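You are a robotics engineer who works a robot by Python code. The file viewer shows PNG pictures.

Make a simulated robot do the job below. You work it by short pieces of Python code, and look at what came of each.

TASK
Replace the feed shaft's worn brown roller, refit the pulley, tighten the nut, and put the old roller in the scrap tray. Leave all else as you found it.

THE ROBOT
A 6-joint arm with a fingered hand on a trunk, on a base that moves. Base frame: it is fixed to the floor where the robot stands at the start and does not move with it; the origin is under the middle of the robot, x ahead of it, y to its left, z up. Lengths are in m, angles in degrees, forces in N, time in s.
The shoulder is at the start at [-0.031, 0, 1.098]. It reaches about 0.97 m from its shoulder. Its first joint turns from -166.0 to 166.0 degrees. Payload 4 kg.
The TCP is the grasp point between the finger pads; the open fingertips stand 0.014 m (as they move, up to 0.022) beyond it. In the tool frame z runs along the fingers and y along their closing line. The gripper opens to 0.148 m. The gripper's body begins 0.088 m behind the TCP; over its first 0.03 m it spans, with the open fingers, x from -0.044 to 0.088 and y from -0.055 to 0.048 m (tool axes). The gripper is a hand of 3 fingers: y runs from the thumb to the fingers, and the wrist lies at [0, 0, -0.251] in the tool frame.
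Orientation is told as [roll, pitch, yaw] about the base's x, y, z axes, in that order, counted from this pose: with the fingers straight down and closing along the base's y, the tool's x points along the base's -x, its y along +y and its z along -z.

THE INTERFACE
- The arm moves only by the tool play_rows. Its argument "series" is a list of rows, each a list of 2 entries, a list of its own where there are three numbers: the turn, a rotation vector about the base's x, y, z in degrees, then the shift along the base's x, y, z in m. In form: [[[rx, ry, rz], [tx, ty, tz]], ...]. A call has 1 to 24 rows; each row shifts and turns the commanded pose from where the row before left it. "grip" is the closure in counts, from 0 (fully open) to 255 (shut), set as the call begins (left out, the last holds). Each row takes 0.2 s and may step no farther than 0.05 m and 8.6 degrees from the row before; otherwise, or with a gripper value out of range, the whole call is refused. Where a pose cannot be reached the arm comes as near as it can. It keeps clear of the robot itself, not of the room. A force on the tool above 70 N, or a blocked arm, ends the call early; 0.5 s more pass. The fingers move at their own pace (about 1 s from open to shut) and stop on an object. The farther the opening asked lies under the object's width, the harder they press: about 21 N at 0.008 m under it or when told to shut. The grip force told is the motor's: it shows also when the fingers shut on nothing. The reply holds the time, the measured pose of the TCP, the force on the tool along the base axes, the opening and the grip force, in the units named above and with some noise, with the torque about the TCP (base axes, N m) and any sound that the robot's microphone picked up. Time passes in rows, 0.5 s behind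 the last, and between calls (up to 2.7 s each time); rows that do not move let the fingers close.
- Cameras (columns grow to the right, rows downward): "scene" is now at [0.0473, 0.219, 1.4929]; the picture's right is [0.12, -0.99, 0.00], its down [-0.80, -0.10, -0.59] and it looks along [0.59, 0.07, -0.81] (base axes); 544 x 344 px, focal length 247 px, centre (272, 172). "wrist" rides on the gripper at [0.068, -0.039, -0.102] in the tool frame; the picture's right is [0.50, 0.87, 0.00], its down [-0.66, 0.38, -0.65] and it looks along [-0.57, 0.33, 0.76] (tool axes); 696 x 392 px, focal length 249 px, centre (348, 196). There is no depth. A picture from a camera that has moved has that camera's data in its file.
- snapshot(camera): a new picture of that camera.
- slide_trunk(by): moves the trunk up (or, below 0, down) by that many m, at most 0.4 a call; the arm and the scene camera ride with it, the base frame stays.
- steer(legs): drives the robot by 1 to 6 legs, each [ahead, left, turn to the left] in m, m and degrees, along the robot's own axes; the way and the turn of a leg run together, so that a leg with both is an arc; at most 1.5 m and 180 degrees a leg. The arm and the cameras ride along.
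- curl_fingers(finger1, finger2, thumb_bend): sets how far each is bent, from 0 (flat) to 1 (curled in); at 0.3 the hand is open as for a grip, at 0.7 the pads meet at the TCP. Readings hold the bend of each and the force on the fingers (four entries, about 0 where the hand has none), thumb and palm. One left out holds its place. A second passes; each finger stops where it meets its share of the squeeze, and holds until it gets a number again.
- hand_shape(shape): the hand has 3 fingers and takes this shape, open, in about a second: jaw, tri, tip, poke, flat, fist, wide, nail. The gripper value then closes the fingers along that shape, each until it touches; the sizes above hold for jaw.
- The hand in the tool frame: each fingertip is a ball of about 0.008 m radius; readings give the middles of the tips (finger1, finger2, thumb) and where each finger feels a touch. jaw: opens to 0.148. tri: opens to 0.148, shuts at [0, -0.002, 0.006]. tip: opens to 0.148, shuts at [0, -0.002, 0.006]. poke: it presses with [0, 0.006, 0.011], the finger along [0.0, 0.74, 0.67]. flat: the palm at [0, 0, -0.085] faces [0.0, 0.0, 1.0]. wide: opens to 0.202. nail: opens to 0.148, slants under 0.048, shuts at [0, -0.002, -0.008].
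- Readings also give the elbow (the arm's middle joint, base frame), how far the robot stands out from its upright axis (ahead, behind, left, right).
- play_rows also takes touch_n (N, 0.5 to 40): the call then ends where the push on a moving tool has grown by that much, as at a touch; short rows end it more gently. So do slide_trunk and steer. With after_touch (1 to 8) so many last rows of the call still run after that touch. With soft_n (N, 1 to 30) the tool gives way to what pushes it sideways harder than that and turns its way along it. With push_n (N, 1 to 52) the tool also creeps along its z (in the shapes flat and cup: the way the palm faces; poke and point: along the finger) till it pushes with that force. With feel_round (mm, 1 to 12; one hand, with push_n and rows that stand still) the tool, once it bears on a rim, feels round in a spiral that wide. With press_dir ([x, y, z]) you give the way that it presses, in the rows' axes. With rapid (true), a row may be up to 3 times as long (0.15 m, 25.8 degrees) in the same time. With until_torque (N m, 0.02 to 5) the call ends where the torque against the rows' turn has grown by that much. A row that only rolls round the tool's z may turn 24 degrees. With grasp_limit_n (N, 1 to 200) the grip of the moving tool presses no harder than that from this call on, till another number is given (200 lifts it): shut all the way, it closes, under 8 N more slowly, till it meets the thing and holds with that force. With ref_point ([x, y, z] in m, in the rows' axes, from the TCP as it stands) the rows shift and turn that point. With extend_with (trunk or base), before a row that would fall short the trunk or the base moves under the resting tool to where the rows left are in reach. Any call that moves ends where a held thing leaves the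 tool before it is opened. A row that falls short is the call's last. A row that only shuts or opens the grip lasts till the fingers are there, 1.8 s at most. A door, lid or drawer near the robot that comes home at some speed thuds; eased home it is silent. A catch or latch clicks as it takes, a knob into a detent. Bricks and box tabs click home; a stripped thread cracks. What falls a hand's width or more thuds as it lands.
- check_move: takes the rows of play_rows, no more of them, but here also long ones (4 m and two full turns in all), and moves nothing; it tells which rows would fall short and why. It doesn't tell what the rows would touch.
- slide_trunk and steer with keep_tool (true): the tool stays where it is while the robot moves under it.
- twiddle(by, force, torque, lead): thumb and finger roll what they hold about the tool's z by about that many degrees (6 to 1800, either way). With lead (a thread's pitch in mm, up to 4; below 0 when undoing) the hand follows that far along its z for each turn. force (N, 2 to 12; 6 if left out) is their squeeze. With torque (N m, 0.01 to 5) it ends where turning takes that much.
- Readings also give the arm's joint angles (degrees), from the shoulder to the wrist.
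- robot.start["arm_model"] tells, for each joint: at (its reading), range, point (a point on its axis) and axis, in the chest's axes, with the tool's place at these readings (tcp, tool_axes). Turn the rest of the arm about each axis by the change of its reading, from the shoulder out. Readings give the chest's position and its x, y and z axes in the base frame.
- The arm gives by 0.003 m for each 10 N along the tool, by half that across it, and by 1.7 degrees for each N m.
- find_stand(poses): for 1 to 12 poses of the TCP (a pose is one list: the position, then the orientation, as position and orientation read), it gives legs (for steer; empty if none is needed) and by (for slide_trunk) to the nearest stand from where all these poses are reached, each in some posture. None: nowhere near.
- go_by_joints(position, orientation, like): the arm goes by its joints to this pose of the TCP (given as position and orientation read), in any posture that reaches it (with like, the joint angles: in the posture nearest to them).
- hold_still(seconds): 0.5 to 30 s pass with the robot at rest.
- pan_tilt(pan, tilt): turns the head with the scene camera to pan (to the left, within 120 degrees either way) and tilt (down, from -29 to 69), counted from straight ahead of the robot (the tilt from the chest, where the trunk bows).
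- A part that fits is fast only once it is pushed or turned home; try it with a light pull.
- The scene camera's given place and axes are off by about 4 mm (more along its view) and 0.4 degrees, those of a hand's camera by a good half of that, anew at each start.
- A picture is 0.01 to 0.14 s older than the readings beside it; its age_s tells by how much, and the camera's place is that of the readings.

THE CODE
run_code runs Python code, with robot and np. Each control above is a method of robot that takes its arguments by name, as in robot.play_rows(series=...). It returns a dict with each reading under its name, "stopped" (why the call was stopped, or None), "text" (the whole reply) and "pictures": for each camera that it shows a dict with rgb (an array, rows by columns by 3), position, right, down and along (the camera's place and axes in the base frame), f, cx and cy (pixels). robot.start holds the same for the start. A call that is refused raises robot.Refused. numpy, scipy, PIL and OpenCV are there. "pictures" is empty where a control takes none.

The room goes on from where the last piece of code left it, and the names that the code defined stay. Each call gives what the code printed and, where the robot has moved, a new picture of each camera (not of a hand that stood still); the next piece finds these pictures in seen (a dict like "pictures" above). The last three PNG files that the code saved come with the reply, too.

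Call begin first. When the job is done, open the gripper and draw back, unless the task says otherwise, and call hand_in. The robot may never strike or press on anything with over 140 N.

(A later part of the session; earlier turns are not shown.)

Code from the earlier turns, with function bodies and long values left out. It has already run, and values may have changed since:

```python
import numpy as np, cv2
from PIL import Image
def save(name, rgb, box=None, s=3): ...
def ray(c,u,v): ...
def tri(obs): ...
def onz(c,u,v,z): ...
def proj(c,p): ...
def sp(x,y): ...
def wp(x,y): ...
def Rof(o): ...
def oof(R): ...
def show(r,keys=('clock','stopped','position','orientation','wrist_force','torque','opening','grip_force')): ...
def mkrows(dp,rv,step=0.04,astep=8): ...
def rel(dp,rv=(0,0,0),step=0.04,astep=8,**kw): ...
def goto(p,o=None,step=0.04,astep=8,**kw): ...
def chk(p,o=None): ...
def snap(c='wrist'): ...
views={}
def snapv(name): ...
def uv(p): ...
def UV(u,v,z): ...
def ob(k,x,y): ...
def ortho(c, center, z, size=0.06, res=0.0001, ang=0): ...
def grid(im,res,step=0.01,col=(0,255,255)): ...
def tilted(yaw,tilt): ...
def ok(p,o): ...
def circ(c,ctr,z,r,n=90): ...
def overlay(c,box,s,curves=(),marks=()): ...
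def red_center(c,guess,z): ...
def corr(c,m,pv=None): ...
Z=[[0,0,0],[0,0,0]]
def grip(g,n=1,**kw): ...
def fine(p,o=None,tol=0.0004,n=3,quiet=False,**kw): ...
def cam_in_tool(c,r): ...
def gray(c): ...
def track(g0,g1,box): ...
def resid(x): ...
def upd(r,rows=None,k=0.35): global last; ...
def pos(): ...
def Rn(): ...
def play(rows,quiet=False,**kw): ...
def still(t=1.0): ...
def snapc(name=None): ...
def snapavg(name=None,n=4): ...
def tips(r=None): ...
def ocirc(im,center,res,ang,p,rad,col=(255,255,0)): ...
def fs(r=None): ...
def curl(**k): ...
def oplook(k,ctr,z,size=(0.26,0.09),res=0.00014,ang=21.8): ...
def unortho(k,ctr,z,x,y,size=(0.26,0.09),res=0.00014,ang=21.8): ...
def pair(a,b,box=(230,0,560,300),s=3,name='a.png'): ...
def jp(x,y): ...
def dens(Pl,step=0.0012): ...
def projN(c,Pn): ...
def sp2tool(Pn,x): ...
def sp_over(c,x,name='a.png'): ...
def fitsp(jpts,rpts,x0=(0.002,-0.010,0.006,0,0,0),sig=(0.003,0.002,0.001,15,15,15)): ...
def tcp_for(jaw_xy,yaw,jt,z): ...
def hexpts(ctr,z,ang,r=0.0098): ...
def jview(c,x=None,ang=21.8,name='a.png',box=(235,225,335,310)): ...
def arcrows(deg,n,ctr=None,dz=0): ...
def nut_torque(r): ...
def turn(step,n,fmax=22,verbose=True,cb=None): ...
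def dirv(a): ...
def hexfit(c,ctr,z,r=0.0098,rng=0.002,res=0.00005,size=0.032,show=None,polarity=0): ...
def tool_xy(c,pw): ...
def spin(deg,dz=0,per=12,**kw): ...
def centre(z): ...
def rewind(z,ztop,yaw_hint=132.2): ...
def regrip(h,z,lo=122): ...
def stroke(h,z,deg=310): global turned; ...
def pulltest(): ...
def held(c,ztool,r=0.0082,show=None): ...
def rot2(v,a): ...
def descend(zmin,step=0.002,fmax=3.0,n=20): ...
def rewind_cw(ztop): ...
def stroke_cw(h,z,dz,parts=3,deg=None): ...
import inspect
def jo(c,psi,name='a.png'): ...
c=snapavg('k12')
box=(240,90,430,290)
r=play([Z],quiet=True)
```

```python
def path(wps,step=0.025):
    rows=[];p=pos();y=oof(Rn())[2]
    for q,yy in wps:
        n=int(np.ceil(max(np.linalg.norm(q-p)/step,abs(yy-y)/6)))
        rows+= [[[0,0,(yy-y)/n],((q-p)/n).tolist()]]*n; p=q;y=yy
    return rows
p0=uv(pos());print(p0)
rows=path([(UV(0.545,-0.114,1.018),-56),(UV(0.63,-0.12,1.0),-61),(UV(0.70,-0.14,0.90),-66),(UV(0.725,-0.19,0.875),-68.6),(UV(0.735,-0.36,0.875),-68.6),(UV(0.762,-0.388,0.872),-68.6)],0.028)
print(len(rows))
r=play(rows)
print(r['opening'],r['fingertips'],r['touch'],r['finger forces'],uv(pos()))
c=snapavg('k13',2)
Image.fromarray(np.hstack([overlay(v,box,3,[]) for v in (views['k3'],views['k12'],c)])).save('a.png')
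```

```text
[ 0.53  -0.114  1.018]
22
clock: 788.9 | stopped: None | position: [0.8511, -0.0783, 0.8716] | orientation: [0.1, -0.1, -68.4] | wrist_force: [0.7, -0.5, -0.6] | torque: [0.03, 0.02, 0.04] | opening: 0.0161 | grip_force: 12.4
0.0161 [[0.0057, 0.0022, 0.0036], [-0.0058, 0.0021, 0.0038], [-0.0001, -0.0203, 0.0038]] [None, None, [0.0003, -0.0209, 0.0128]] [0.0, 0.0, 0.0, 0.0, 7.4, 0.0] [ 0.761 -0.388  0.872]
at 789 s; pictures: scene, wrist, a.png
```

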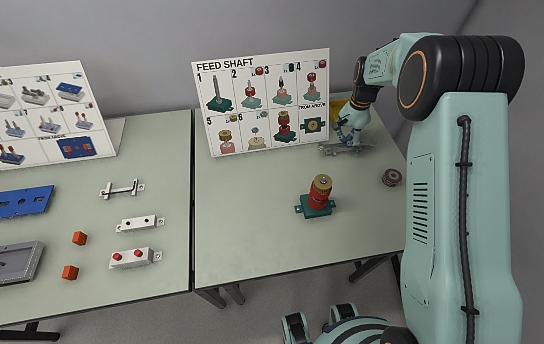

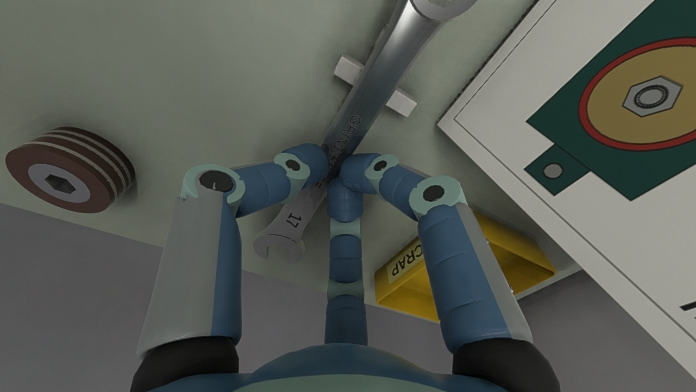

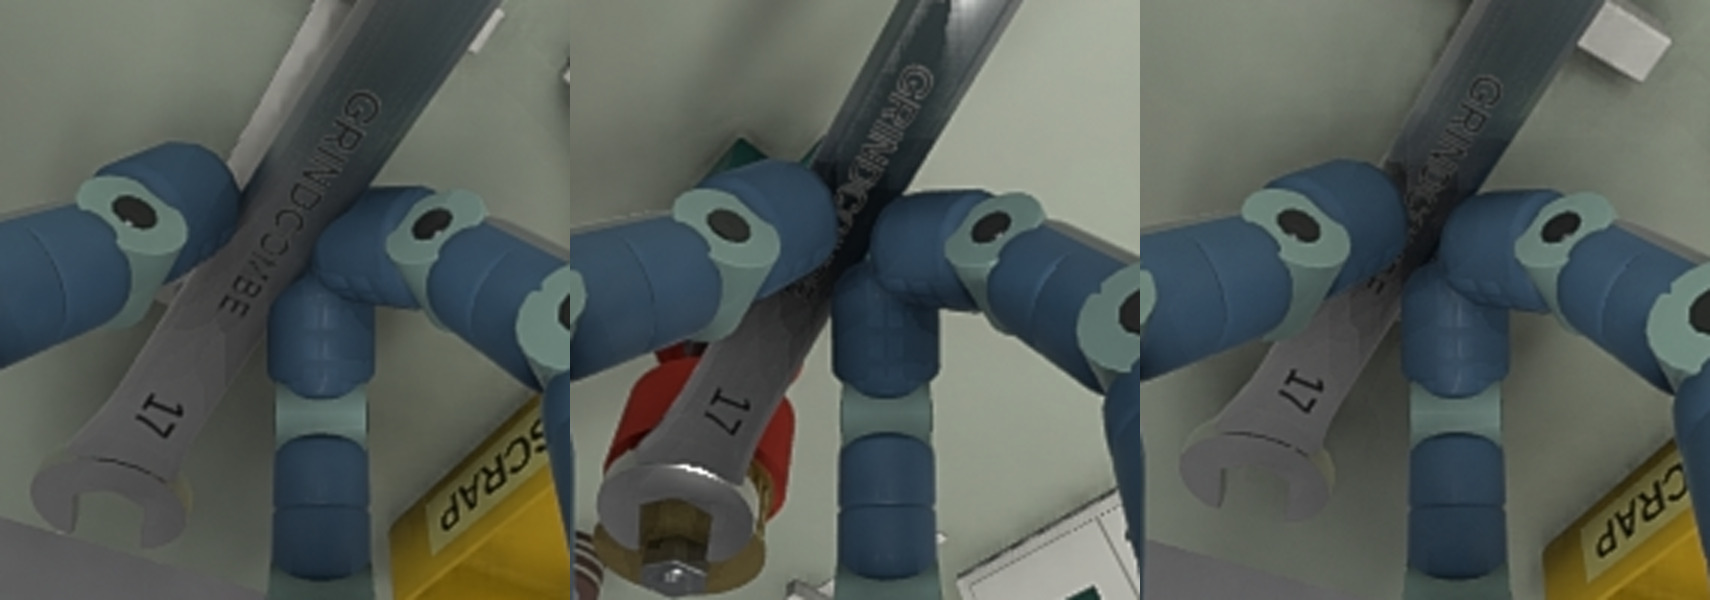

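```python
goto(UV(0.7655,-0.388,0.856),[0,0,-68.6],step=0.004,touch_n=3)
r=goto(UV(0.7655,-0.388,0.8405),[0,0,-68.6],step=0.002,touch_n=3)
r=play([Z]*3);print(r['opening'],r['fingertips'],r['touch'],r['finger forces'],uv(pos()),r['mean force'])
c=snapavg('k14',2)
im=np.vstack([grid(ortho(views[k],UV(0.757,-0.388,0),0.834,(0.26,0.08),0.0002,21.8),0.0002) for k in ('k2','k14')])
Image.fromarray(im).save('a.png')
```

```text
clock: 790.3 | stopped: None | position: [0.8532, -0.0754, 0.8566] | orientation: [0.1, 0.1, -68.3] | wrist_force: [-0.4, -0.6, -1.1] | torque: [0.02, 0.0, -0.02] | opening: 0.0161 | grip_force: 13.1
clock: 792.0 | stopped: stopped in row 6: the force on the tool changed by as much as was asked; the commanded pose now lies on the row's line, as far along as the tool got | position: [0.8541, -0.0756, 0.8485] | orientation: [0.1, 0.1, -68.3] | wrist_force: [-0.5, 0.1, -0.1] | torque: [-0.01, 0.02, 0.01] | opening: 0.0161 | grip_force: 13.1
clock: 792.7 | stopped: None | position: [0.8541, -0.0756, 0.8485] | orientation: [0.1, 0.1, -68.3] | wrist_force: [0.6, -0.2, 0.4] | torque: [0.02, 0.03, -0.04] | opening: 0.0161 | grip_force: 12.4
0.0161 [[0.0057, 0.0022, 0.0036], [-0.0058, 0.0021, 0.0038], [-0.0001, -0.0203, 0.0038]] [None, None, [0.0, -0.0205, 0.0127]] [0.1, 0.1, 0.0, 0.0, 8.2, 0.0] [ 0.765 -0.387  0.848] [-0.03, -0.03, 0.4]
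at 793 s; pictures: scene, wrist, a.png
```

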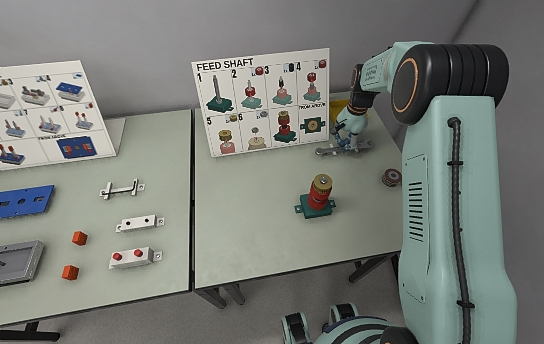

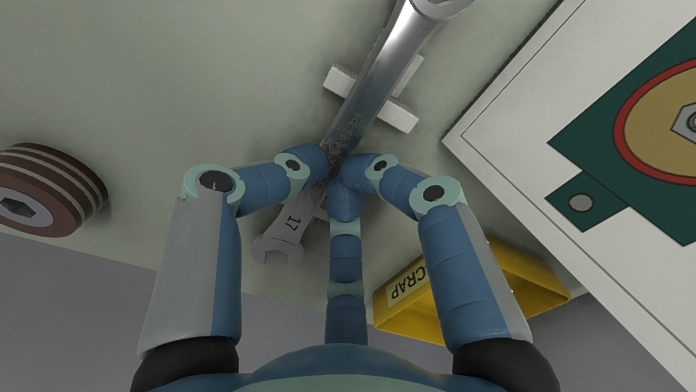

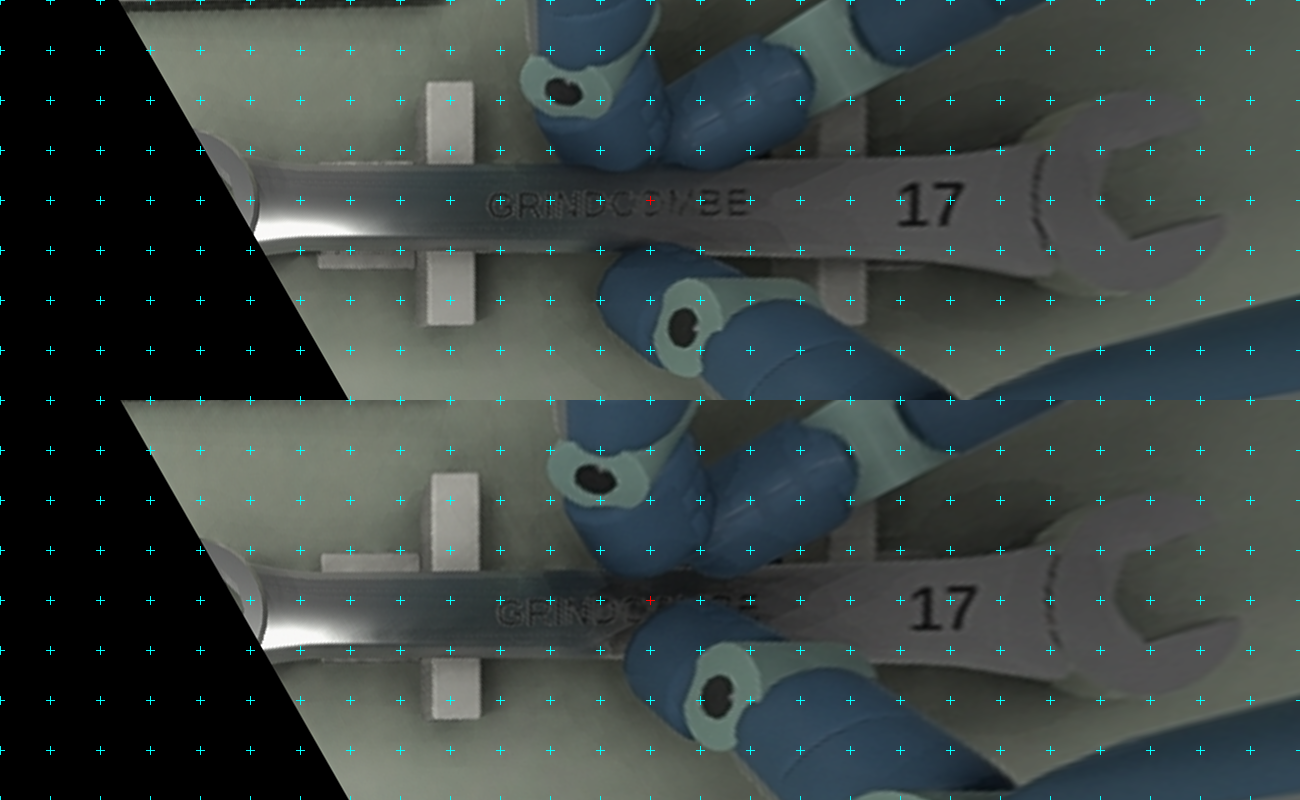

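```python
r=grip(182,5);print(r['stopped'],r['opening'],r['wrist_force'],r.get('sound'))
r=play([Z]*2);print(r['stopped'],r['opening'],r['wrist_force'],r['finger forces'])
c=snapavg('k15',2)
r=rel([0,0,0.02],step=0.005)
c=snapavg('k16',2)
im=np.vstack([grid(ortho(views[k],UV(0.757,-0.388,0),0.834,(0.26,0.08),0.0002,21.8),0.0002) for k in ('k0','k15','k16')])
Image.fromarray(im).save('a.png')
```

```text
None 0.0421 [0.0, -0.3, 0.5] None
clock: 795.0 | stopped: None | position: [0.8541, -0.0756, 0.8485] | orientation: [0.1, 0.1, -68.3] | wrist_force: [0.1, -0.5, 0.7] | torque: [-0.02, -0.01, -0.03] | opening: 0.0421 | grip_force: 0.0
None 0.0421 [0.1, -0.5, 0.7] [0.0, 0.0, 0.0, 0.1, 0.0, 0.1]
clock: 796.2 | stopped: None | position: [0.8542, -0.0753, 0.8676] | orientation: [0.1, 0.1, -68.3] | wrist_force: [-0.1, -0.7, -0.1] | torque: [0.0, -0.01, 0.0] | opening: 0.0421 | grip_force: 0.1
at 796 s; pictures: scene, wrist, a.png
```

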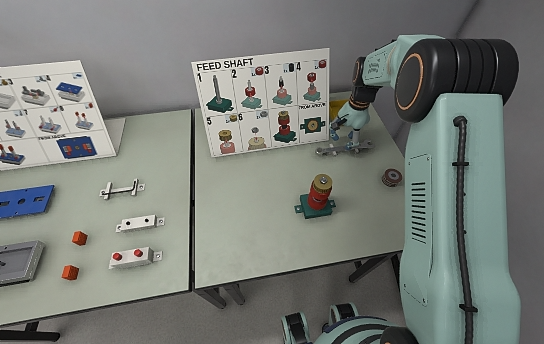

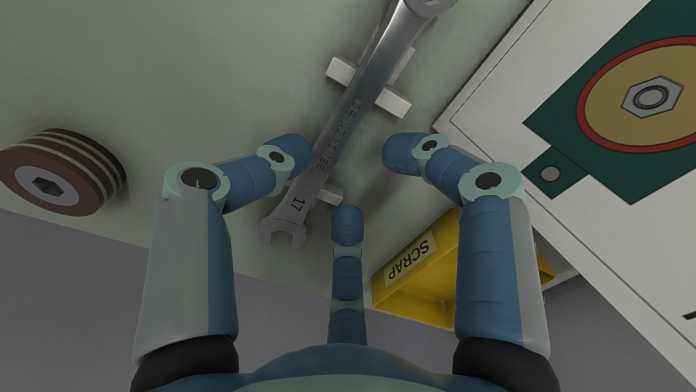

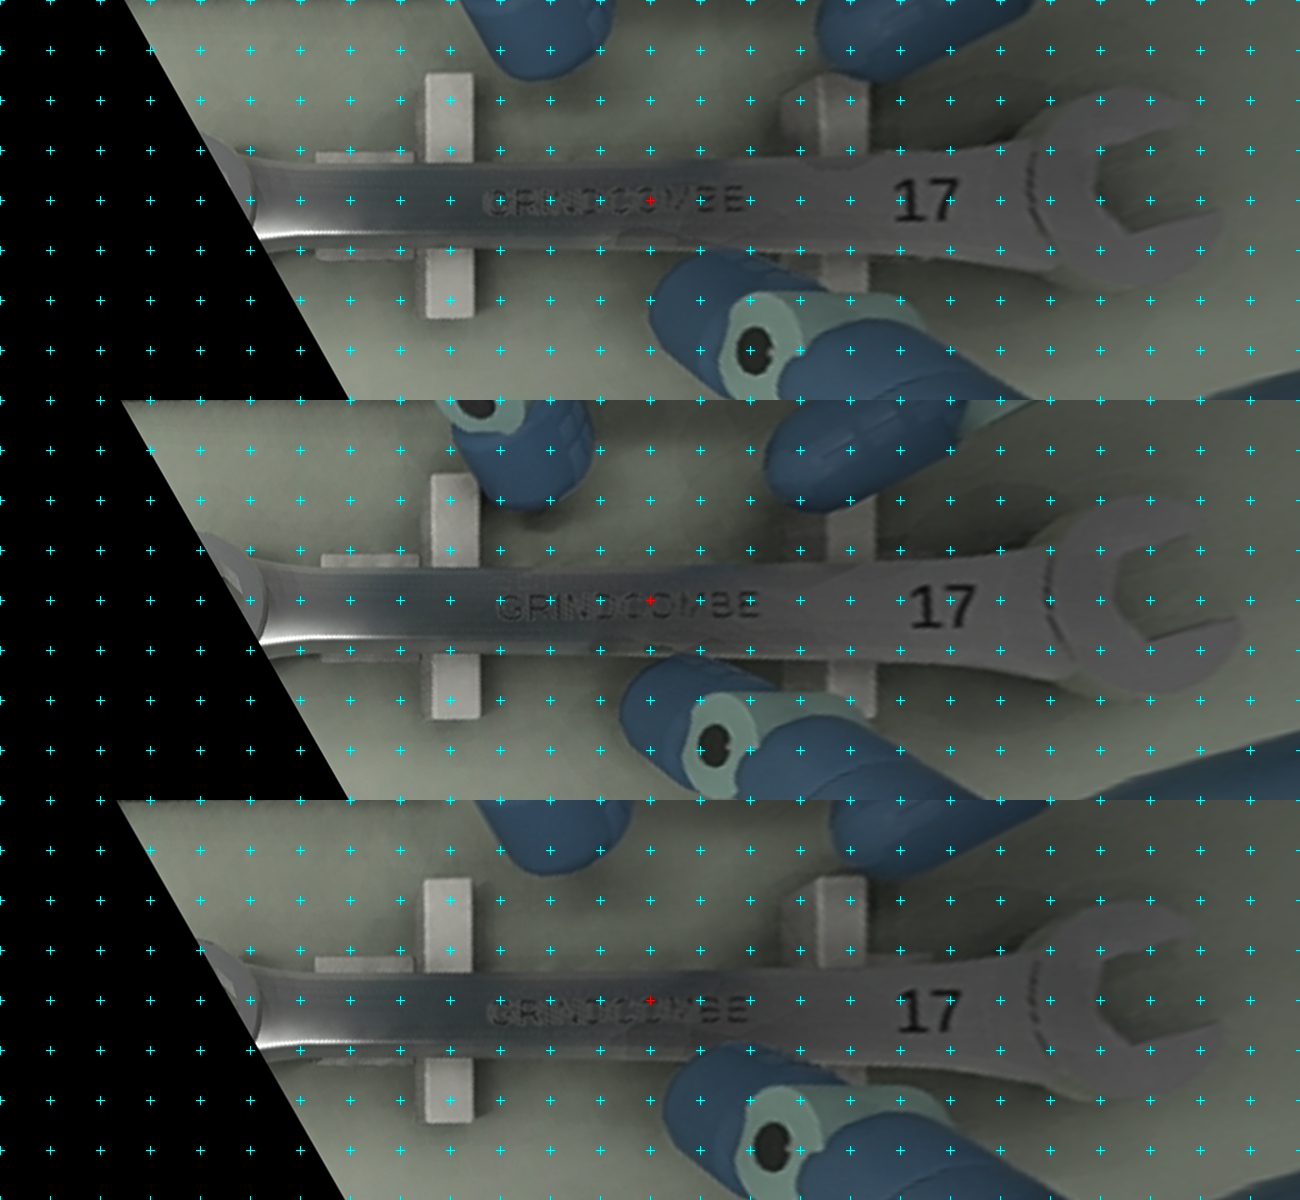

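```python
goto(UV(0.745,-0.40,0.93),[0,0,-68.6],step=0.02)
goto(UV(0.73,-0.47,0.98),[0,0,-8.2],step=0.03)
upd(robot.hand_shape(shape='tri'));grip(60,3)
c=snapavg('tr0');save('a.png',c['rgb'],None,2)
for u in (0.80,0.85,0.88,0.92):
    for z in (0.845,0.92,0.98):
        print(u,z,ok(UV(u,-0.47,z),[0,0,-8.2]))
print(chk(UV(0.92,-0.47,0.845),[0,0,-8.2]))
```

```text
clock: 797.5 | stopped: None | position: [0.838, -0.0949, 0.9312] | orientation: [-0.3, 0.3, -68.9] | wrist_force: [0.0, 0.8, 0.1] | torque: [-0.03, -0.03, -0.01] | opening: 0.0421 | grip_force: 0.0
clock: 799.5 | stopped: None | position: [0.8521, -0.1652, 0.9807] | orientation: [0.1, -0.2, -8.2] | wrist_force: [0.1, -0.1, -0.7] | torque: [0.01, 0.0, -0.01] | opening: 0.0421 | grip_force: 0.0
0.8 0.845 (True, 'every row is in reach\nfingertips at the last pose, as now bent (base frame): [[0.867, -0.101, 0.838], [0.976, -0.115, 0.838], [0.908, -0.203, 0.838]]')
0.8 0.92 (True, 'every row is in reach\nfingertips at the last pose, as now bent (base frame): [[0.867, -0.101, 0.913], [0.976, -0.115, 0.913], [0.908, -0.203, 0.913]]')
0.8 0.98 (True, 'every row is in reach\nfingertips at the last pose, as now bent (base frame): [[0.867, -0.101, 0.973], [0.976, -0.115, 0.973], [0.908, -0.203, 0.973]]')
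0.85 0.845 (True, 'every row is in reach\nfingertips at the last pose, as now bent (base frame): [[0.913, -0.082, 0.838], [1.022, -0.097, 0.838], [0.954, -0.184, 0.838]]')
0.85 0.92 (True, 'every row is in reach\nfingertips at the last pose, as now bent (base frame): [[0.913, -0.082, 0.913], [1.022, -0.097, 0.913], [0.954, -0.184, 0.913]]')
0.85 0.98 (False, 'would fall short: row 2 (row 2: the arm is stretched; short by 0.008 m and 0.0 degrees; the last pose is in reach with the trunk moved by 0.05 m; with extend_with the robot looks for a place from which the rows are in reach)\nfingertips at the last pose, as now bent (base frame): [[0.913, -0.082, 0.973], [1.022, -0.097, 0.973], [0.954, -0.184, 0.973]]')
0.88 0.845 (False, 'would fall short: row 4 (row 4: the arm is stretched; short by 0.034 m and 0.0 degrees; no clear posture reaches the last pose from here; it does with the base 0.1 m ahead and 0.0 to the left; it does with the tool turned by [18.0, -24.0, 0.0] degrees about the base axes; with extend_with the robot looks for a place from which the rows are in reach)\nfingertips at the last pose, as now bent (base frame): [[0.941, -0.071, 0.838], [1.05, -0.086, 0.838], [0.982, -0.173, 0.838]]')
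0.88 0.92 (False, 'would fall short: row 3 (row 3: the arm is stretched; short by 0.033 m and 0.0 degrees; no clear posture reaches the last pose from here; it does with the base 0.1 m ahead and 0.0 to the left; it does with the tool turned by [18.0, -24.0, 0.0] degrees about the base axes; with extend_with the robot looks for a place from which the rows are in reach)\nfingertips at the last pose, as now bent (base frame): [[0.941, -0.071, 0.913], [1.05, -0.086, 0.913], [0.982, -0.173, 0.913]]')
0.88 0.98 (False, 'would fall short: row 3 (row 3: the arm is stretched; short by 0.038 m and 0.0 degrees; no clear posture reaches the last pose from here; it does with the base 0.1 m ahead and 0.0 to the left; it does with the tool turned by [18.0, -24.0, 0.0] degrees about the base axes; with extend_with the robot looks for a place from which the rows are in reach)\nfingertips at the last pose, as now bent (base frame): [[0.941, -0.071, 0.973], [1.05, -0.086, 0.973], [0.982, -0.173, 0.973]]')
0.92 0.845 (False, 'would fall short: row 3, 4 (row 3: the arm is stretched; short by 0.024 m and 0.0 degrees; no clear posture reaches the last pose from here; it does with the base 0.2 m ahead and 0.0 to the left; it does with the tool turned by [-4.0, -30.0, 0.0] degrees about the base axes; with extend_with the robot looks for a place from which the rows are in reach)\nfingertips at the last pose, as now bent (base frame): [[0.978, -0.056, 0.838], [1.087, -0.071, 0.838], [1.019, -0.158, 0.838]]')
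0.92 0.92 (False, 'would fall short: row 3, 4 (row 3: the arm is stretched; short by 0.025 m and 0.0 degrees; no clear posture reaches the last pose from here; it does with the base 0.2 m ahead and 0.0 to the left; it does with the tool turned by [-4.0, -30.0, 0.0] degrees about the base axes; with extend_with the robot looks for a place from which the rows are in reach)\nfingertips at the last pose, as now bent (base frame): [[0.978, -0.056, 0.913], [1.087, -0.071, 0.913], [1.019, -0.158, 0.913]]')
0.92 0.98 (False, 'would fall short: row 3, 4 (row 3: the arm is stretched; short by 0.031 m and 0.0 degrees; no clear posture reaches the last pose from here; it does with the base 0.2 m ahead and 0.0 to the left; it does with the tool turned by [-4.0, -30.0, 0.0] degrees about the base axes; with extend_with the robot looks for a place from which the rows are in reach)\nfingertips at the last pose, as now bent (base frame): [[0.978, -0.056, 0.973], [1.087, -0.071, 0.973], [1.019, -0.158, 0.973]]')
would fall short: row 3, 4 (row 3: the arm is stretched; short by 0.024 m and 0.0 degrees; no clear posture reaches the last pose from here; it does with the base 0.2 m ahead and 0.0 to the left; it does with the tool turned by [-4.0, -30.0, 0.0] degrees about the base axes; with extend_with the robot looks for a place from which the rows are in reach)
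fingertips at the last pose, as now bent (base frame): [[0.978, -0.056, 0.838], [1.087, -0.071, 0.838], [1.019, -0.158, 0.838]]
None
at 802 s; pictures: scene, wrist, a.png
```

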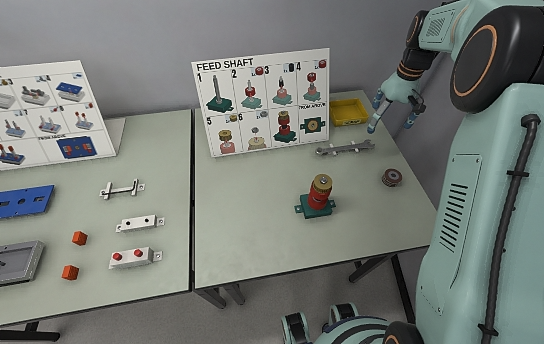

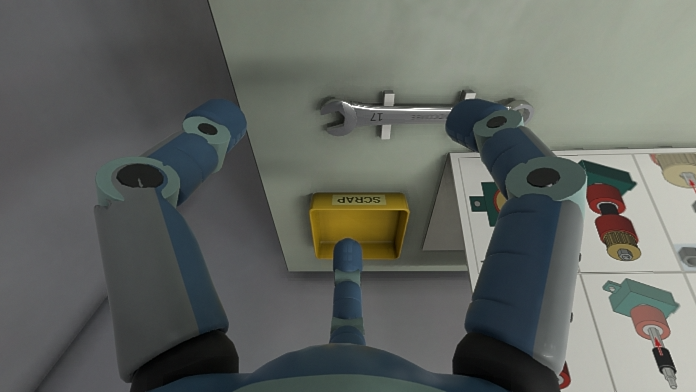

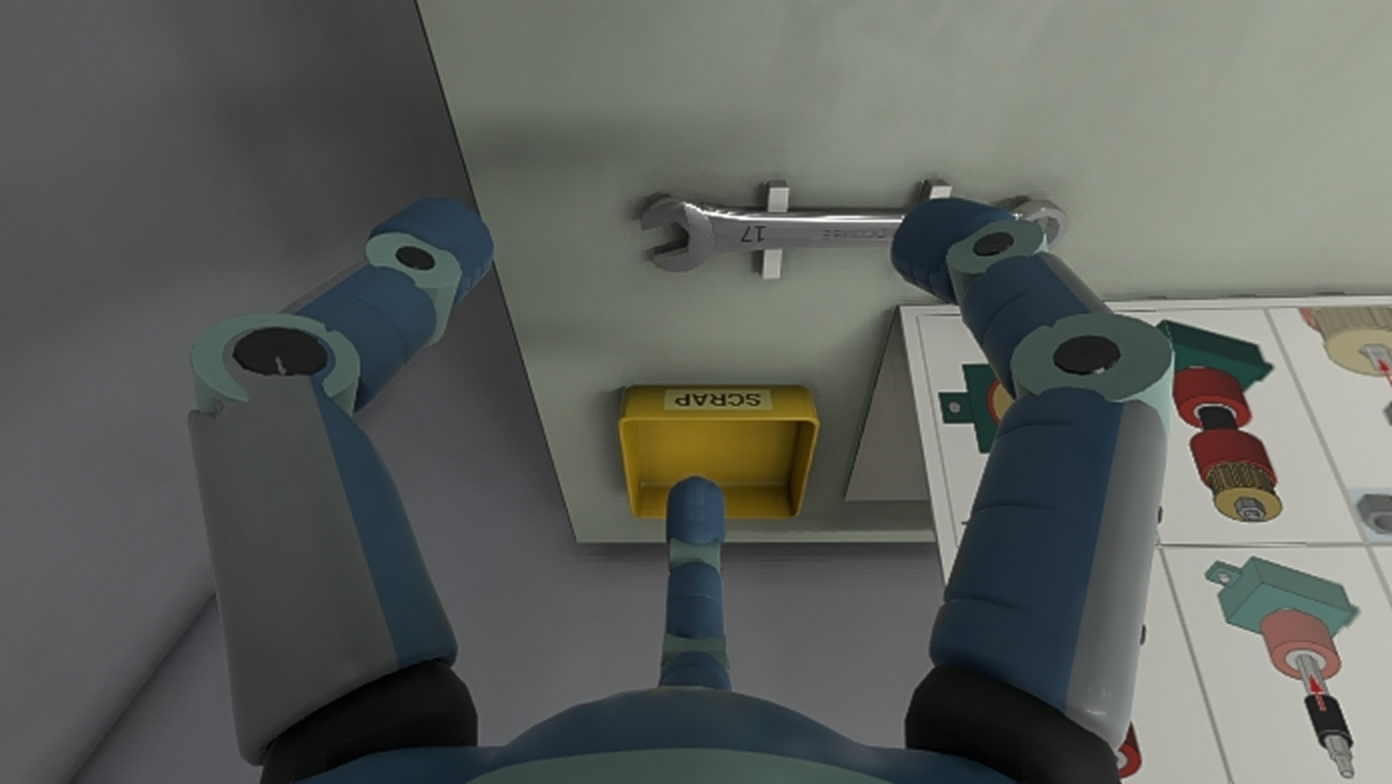

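```python
goto(UV(0.83,-0.48,0.97),[0,0,-8.2],step=0.03)
c=snapavg('tr1')
save('a.png',views['tr0']['rgb'],(290,175,430,275),8)
save('b.png',c['rgb'],(260,90,460,240),6)
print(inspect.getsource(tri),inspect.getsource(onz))
```

```text
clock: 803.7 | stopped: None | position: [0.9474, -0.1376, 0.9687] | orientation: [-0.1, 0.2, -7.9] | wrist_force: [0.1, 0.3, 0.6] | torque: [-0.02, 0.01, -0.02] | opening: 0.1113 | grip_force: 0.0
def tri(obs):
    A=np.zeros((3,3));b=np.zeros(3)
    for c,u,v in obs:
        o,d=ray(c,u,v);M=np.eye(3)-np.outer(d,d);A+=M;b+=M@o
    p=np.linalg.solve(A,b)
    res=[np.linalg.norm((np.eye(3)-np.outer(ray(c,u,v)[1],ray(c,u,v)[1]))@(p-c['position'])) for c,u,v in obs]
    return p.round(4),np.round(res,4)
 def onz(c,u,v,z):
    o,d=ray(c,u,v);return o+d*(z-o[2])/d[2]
at 804 s; pictures: scene, wrist, a.png, b.png
```

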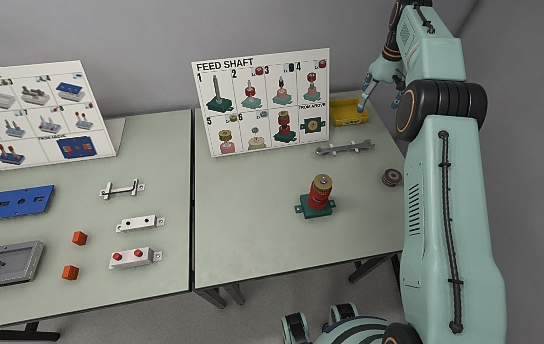

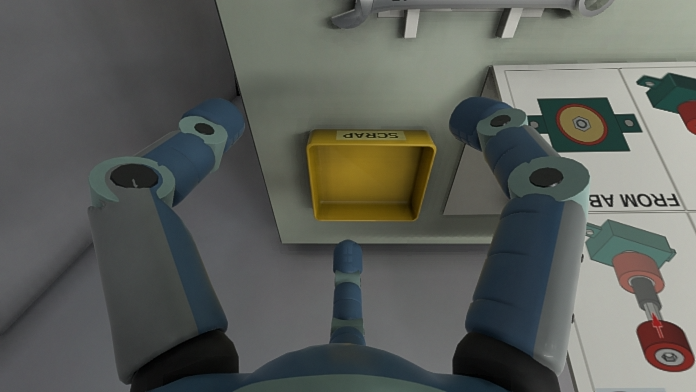

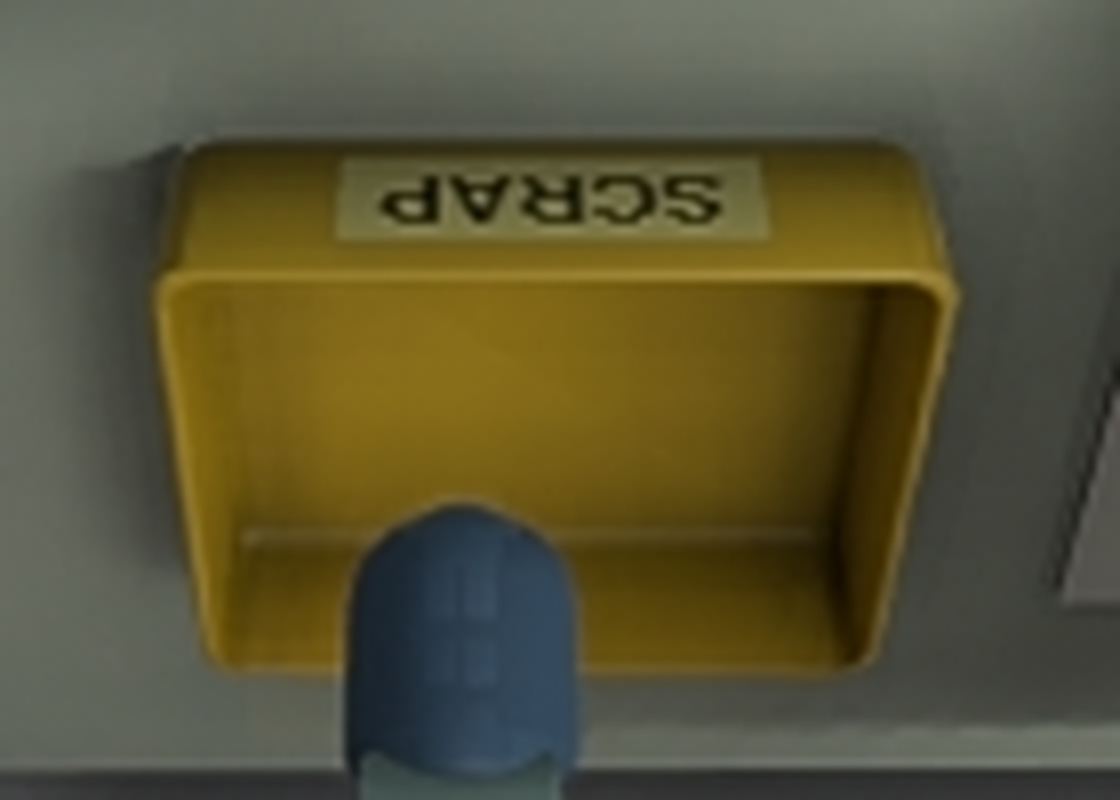

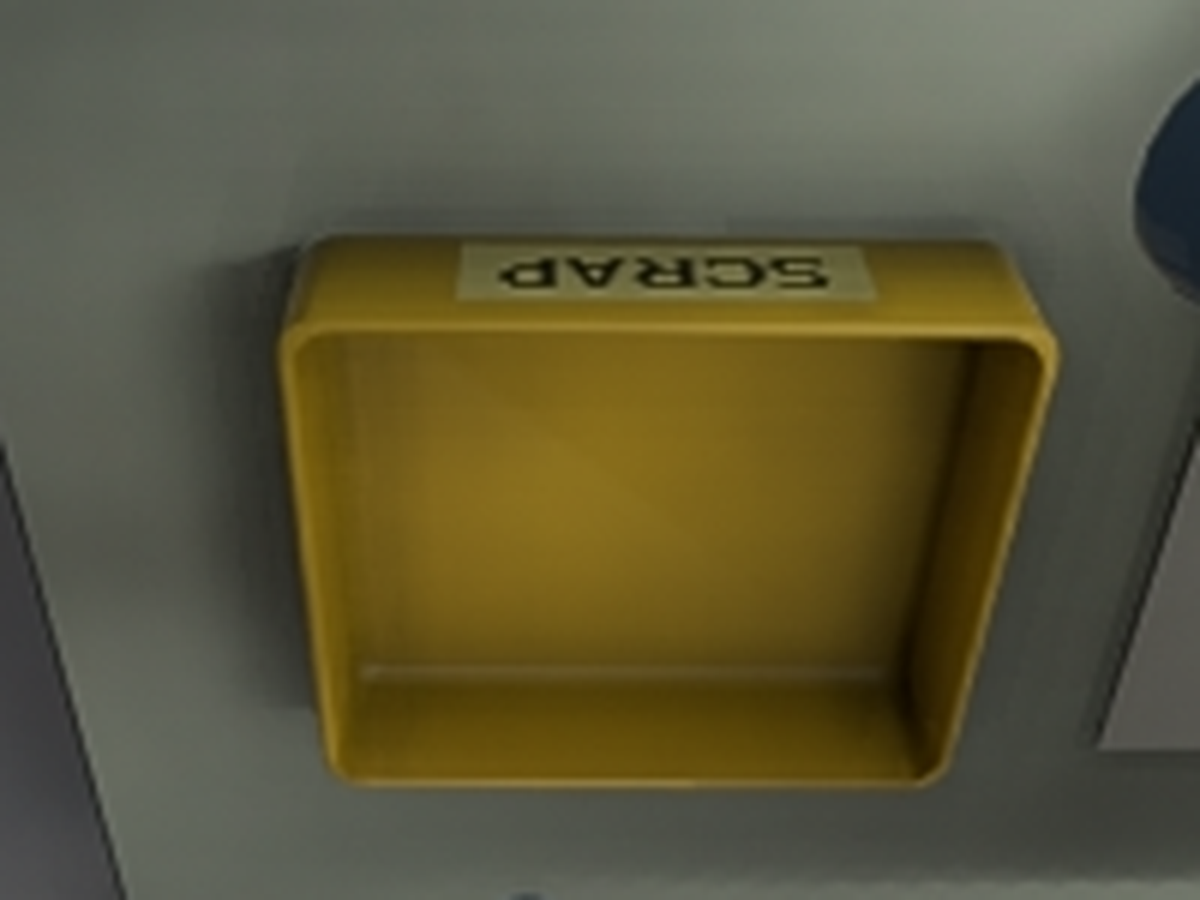

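```python
A=[(165,280),(948,283),(868,668),(218,668)];B=[(288,333),(1050,343),(937,780),(338,778)]
for a,b in zip(A,B):
    p,res=tri([(views['tr0'],290+a[0]/8,175+a[1]/8),(views['tr1'],260+b[0]/6,90+b[1]/6)]);print(uv(p),res)
im=ortho(views['tr1'],UV(0.92,-0.46,0),0.856,0.26,0.0003,21.8);Image.fromarray(grid(im,0.0003)).save('a.png')
print(r['text'] if 0 else play([Z],quiet=True)['text'])
for yw in (-38,-8):
  print(robot.find_stand(poses=[list(UV(0.92,-0.46,0.845))+[0,0,yw],list(UV(0.92,-0.46,0.92))+[0,0,yw],list(UV(0.609,-0.494,0.84))+[0,0,yw]]))
print(uv(np.array([0.2741,-0.1434,0])))
```

```text
[ 0.869 -0.518  0.853] [0. 0.]
[ 0.871 -0.392  0.852] [0.0003 0.0003]
[ 0.976 -0.391  0.853] [0. 0.]
[ 0.975 -0.518  0.853] [0.0001 0.0001]
clock: 803.9
position: [0.9472, -0.1376, 0.9689]
orientation: [0.0, 0.2, -7.9]
wrist_force: [0.4, 0.1, 0.2]
mean force: [-0.46, 0.7, 0.18]
torque: [-0.03, -0.03, 0.0]
opening: 0.1113
grip_force: 0.1
shape: tri
bend: [0.4, 0.4, 0.41]
finger forces: [0.1, 0.0, 0.0, 0.0, 0.0, 0.1]
fingertips: [[0.056, 0.0321, 0.0057], [-0.0553, 0.0319, 0.0065], [0.0002, -0.0642, 0.0059]]
joint angles: [20.6, 57.6, 0.0, 29.8, 3.1, 84.5, -81.0]
elbow: [0.6005, -0.145, 1.2181]
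joints allow a turn about the tool's z of: [250.0, -90.0]
trunk travel left (down, up): [-0.25, 0.067]
robot x, y, heading: [0.2741, -0.1434, 21.7]
stands out: [0.713, 0.293, 0.345, 0.317]
chest position: [0.2168, -0.1703, 1.1028]
chest axes: [[0.9179, 0.3658, -0.1541], [-0.3702, 0.929, 0.0], [0.1431, 0.0571, 0.9881]]
head pan, tilt: [-9.9, 55.1]
{'stopped': None, 'text': 'legs: [[0.225, 0.0, 0.0]]\nby: -0.2', 'legs': [[0.225, 0.0, 0.0]], 'by': -0.2, 'pictures': {}}
{'stopped': None, 'text': 'legs: [[0.225, 0.0, 0.0]]\nby: -0.2', 'legs': [[0.225, 0.0, 0.0]], 'by': -0.2, 'pictures': {}}
[ 0.201 -0.235  0.   ]
at 804 s; pictures: scene, wrist, a.png
```

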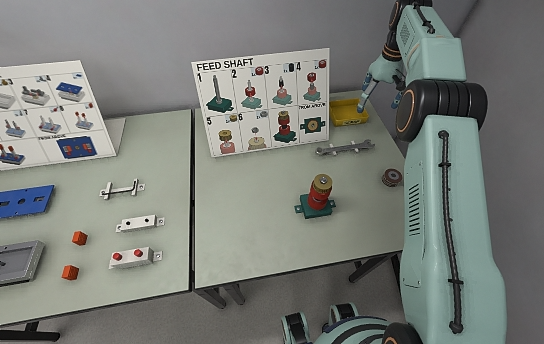

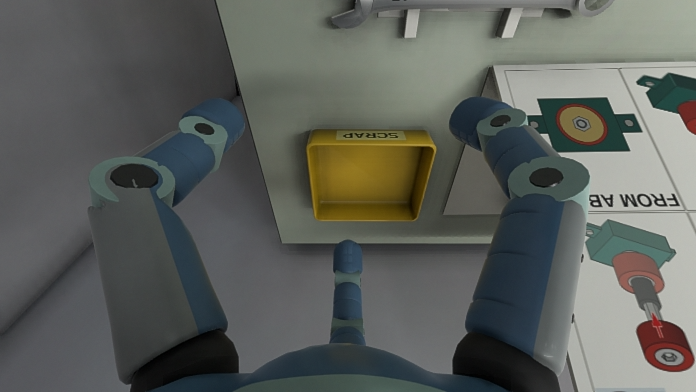

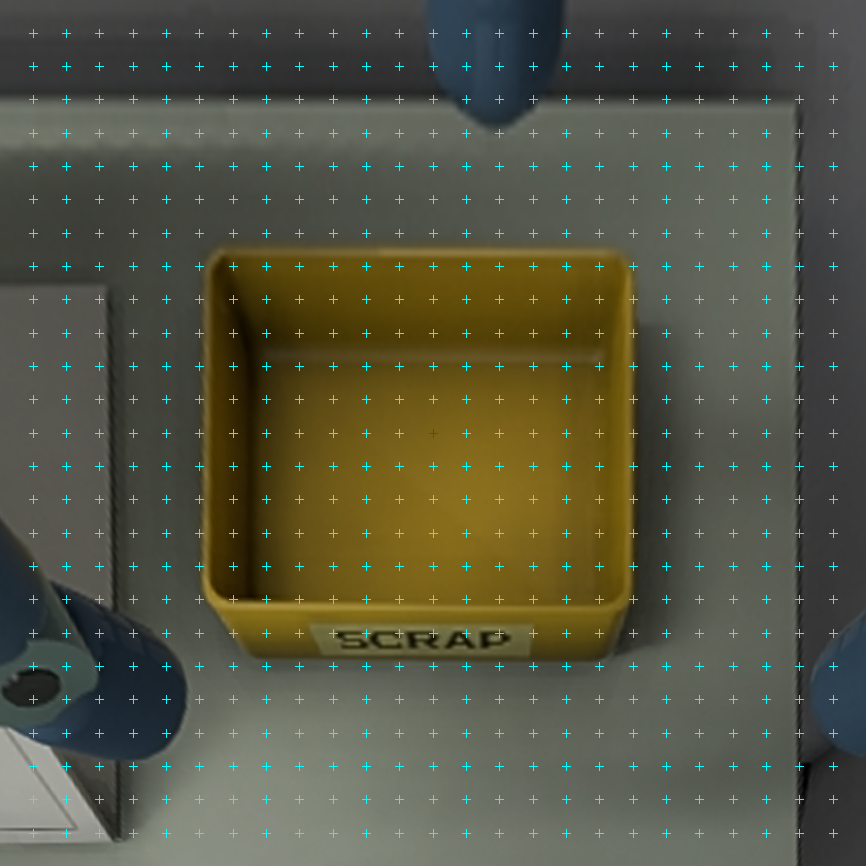

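```python
OLD=np.array([0.749,-0.2325,0.84])
goto(UV(0.72,-0.48,0.96),[0,0,-8.2],step=0.03)
grip(120,2)
goto([OLD[0],OLD[1],0.90],[0,0,-8.2],step=0.03)
c=snapavg('o0')
ims=[]
for z in (0.8207,0.845,0.85):
    im=ortho(c,OLD,z,0.08,0.00015,0);n=im.shape[0]
    cv2.circle(im,(n//2,n//2),int(0.025/0.00015),(0,255,0),1)
    ims.append(grid(im,0.00015))
Image.fromarray(np.hstack(ims)).save('a.png')
for t in (12,15,18,21):
    o,d=tilted(-8.2-16,t)
    print(t,np.round(o,1),[ok(UV(u,-0.455,z),o)[0] for u,z in ((0.91,0.85),(0.92,0.85),(0.93,0.85),(0.92,0.90))])
```

```text
clock: 805.2 | stopped: None | position: [0.8471, -0.1784, 0.9594] | orientation: [0.2, -0.2, -8.0] | wrist_force: [-0.2, 0.3, -0.2] | torque: [-0.04, -0.02, 0.01] | opening: 0.1113 | grip_force: 0.0
clock: 808.1 | stopped: None | position: [0.7494, -0.2321, 0.9002] | orientation: [0.1, -0.1, -8.0] | wrist_force: [-0.3, -0.2, 0.4] | torque: [-0.01, -0.02, 0.0] | opening: 0.0784 | grip_force: 0.1
12 [  6.1 -10.4 -24.8] [True, False, False, False]
15 [  7.6 -13.  -25.1] [True, True, False, True]
18 [  9.2 -15.5 -25.5] [True, True, True, True]
21 [ 10.9 -18.1 -25.9] [True, True, True, True]
at 808 s; pictures: scene, wrist, a.png
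```

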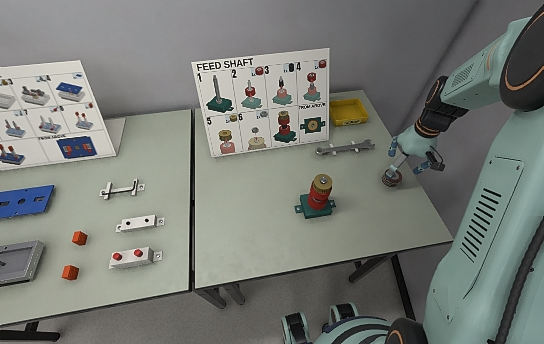

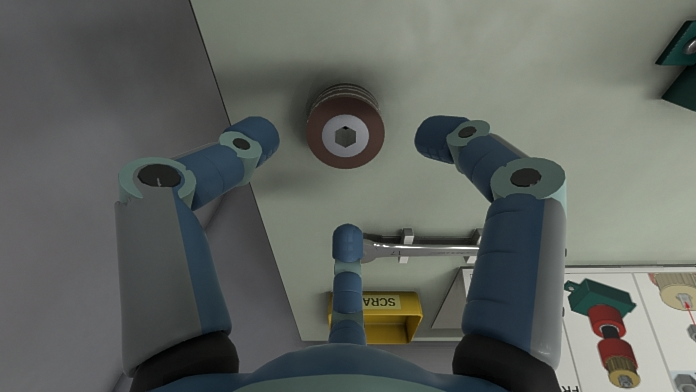

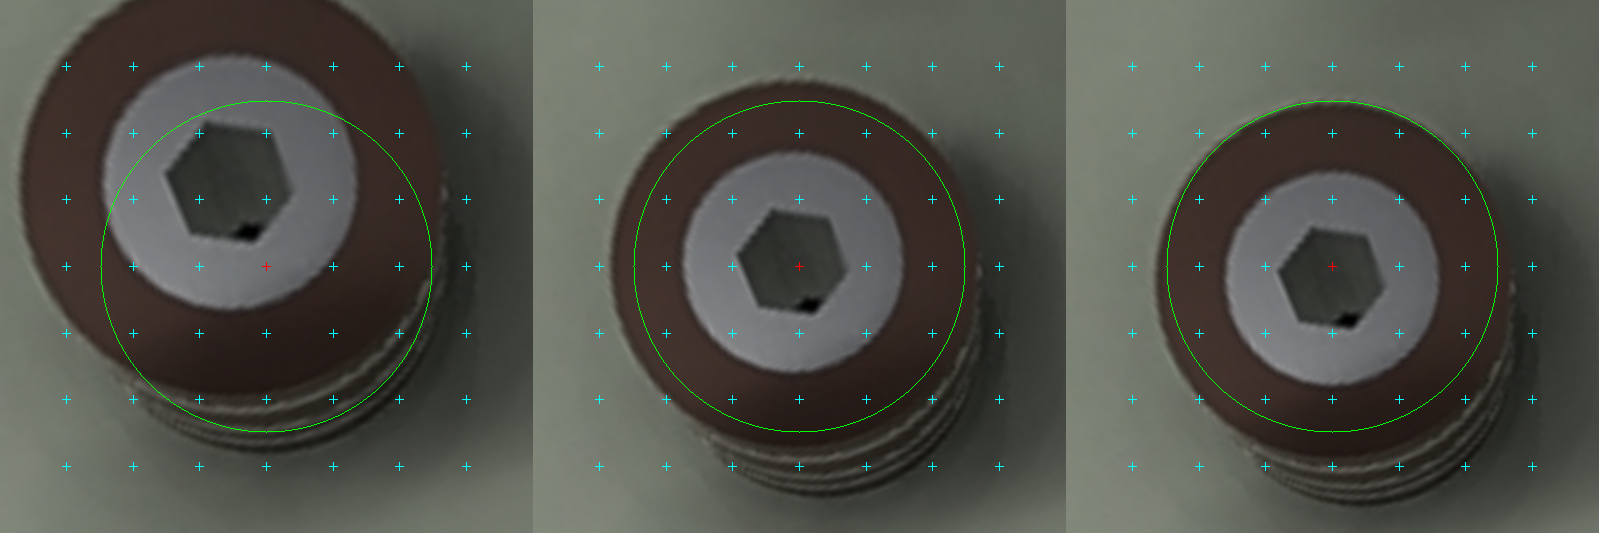

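```python
goto([0.749,-0.232,0.865],[0,0,-8.2],step=0.015)
goto([0.749,-0.232,0.8425],[0,0,-8.2],step=0.004,touch_n=3)
r=grip(255,8,grasp_limit_n=7);print(r['opening'],r['fingertips'],r['touch'],r['finger forces'],r['bend'])
r=rel([0,0,0.04],step=0.008)
r=play([Z]*3,quiet=True);print(r['opening'],r['fingertips'],r['touch'],r['finger forces'],r['mean force'])
c=snapavg('o1');save('a.png',c['rgb'],(120,80,580,300),3)
```

```text
clock: 809.2 | stopped: None | position: [0.749, -0.2312, 0.8649] | orientation: [-0.3, 0.1, -8.4] | wrist_force: [-1.0, 0.0, 0.5] | torque: [0.03, -0.03, -0.02] | opening: 0.0784 | grip_force: 0.1
clock: 810.7 | stopped: None | position: [0.7494, -0.2328, 0.8425] | orientation: [-0.3, 0.1, -8.4] | wrist_force: [0.2, -0.5, 0.4] | torque: [-0.02, -0.01, 0.03] | opening: 0.0784 | grip_force: 0.0
0.0514 [[0.0284, 0.0157, 0.0065], [-0.0279, 0.0158, 0.0066], [0.0002, -0.0326, 0.0044]] [[0.0234, 0.0134, 0.0057], [-0.0228, 0.0145, 0.0061], [-0.0001, -0.0268, 0.0057]] [5.7, 6.2, 0.0, 0.0, 5.6, 0.0] [0.57, 0.57, 0.56]
clock: 814.9 | stopped: None | position: [0.7506, -0.2333, 0.8835] | orientation: [-0.3, 0.1, -8.4] | wrist_force: [0.3, 0.3, -0.8] | torque: [-0.01, 0.01, 0.0] | opening: 0.0514 | grip_force: 6.8
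0.0514 [[0.0291, 0.0158, 0.006], [-0.0282, 0.0171, 0.0065], [0.0002, -0.0326, 0.0044]] [[0.0243, 0.0132, 0.0063], [-0.0227, 0.0137, 0.0058], [-0.0012, -0.0263, 0.0048]] [6.0, 6.1, 0.0, 0.0, 5.1, 0.0] [-0.03, 0.21, -1.27]
at 816 s; pictures: scene, wrist, a.png
```

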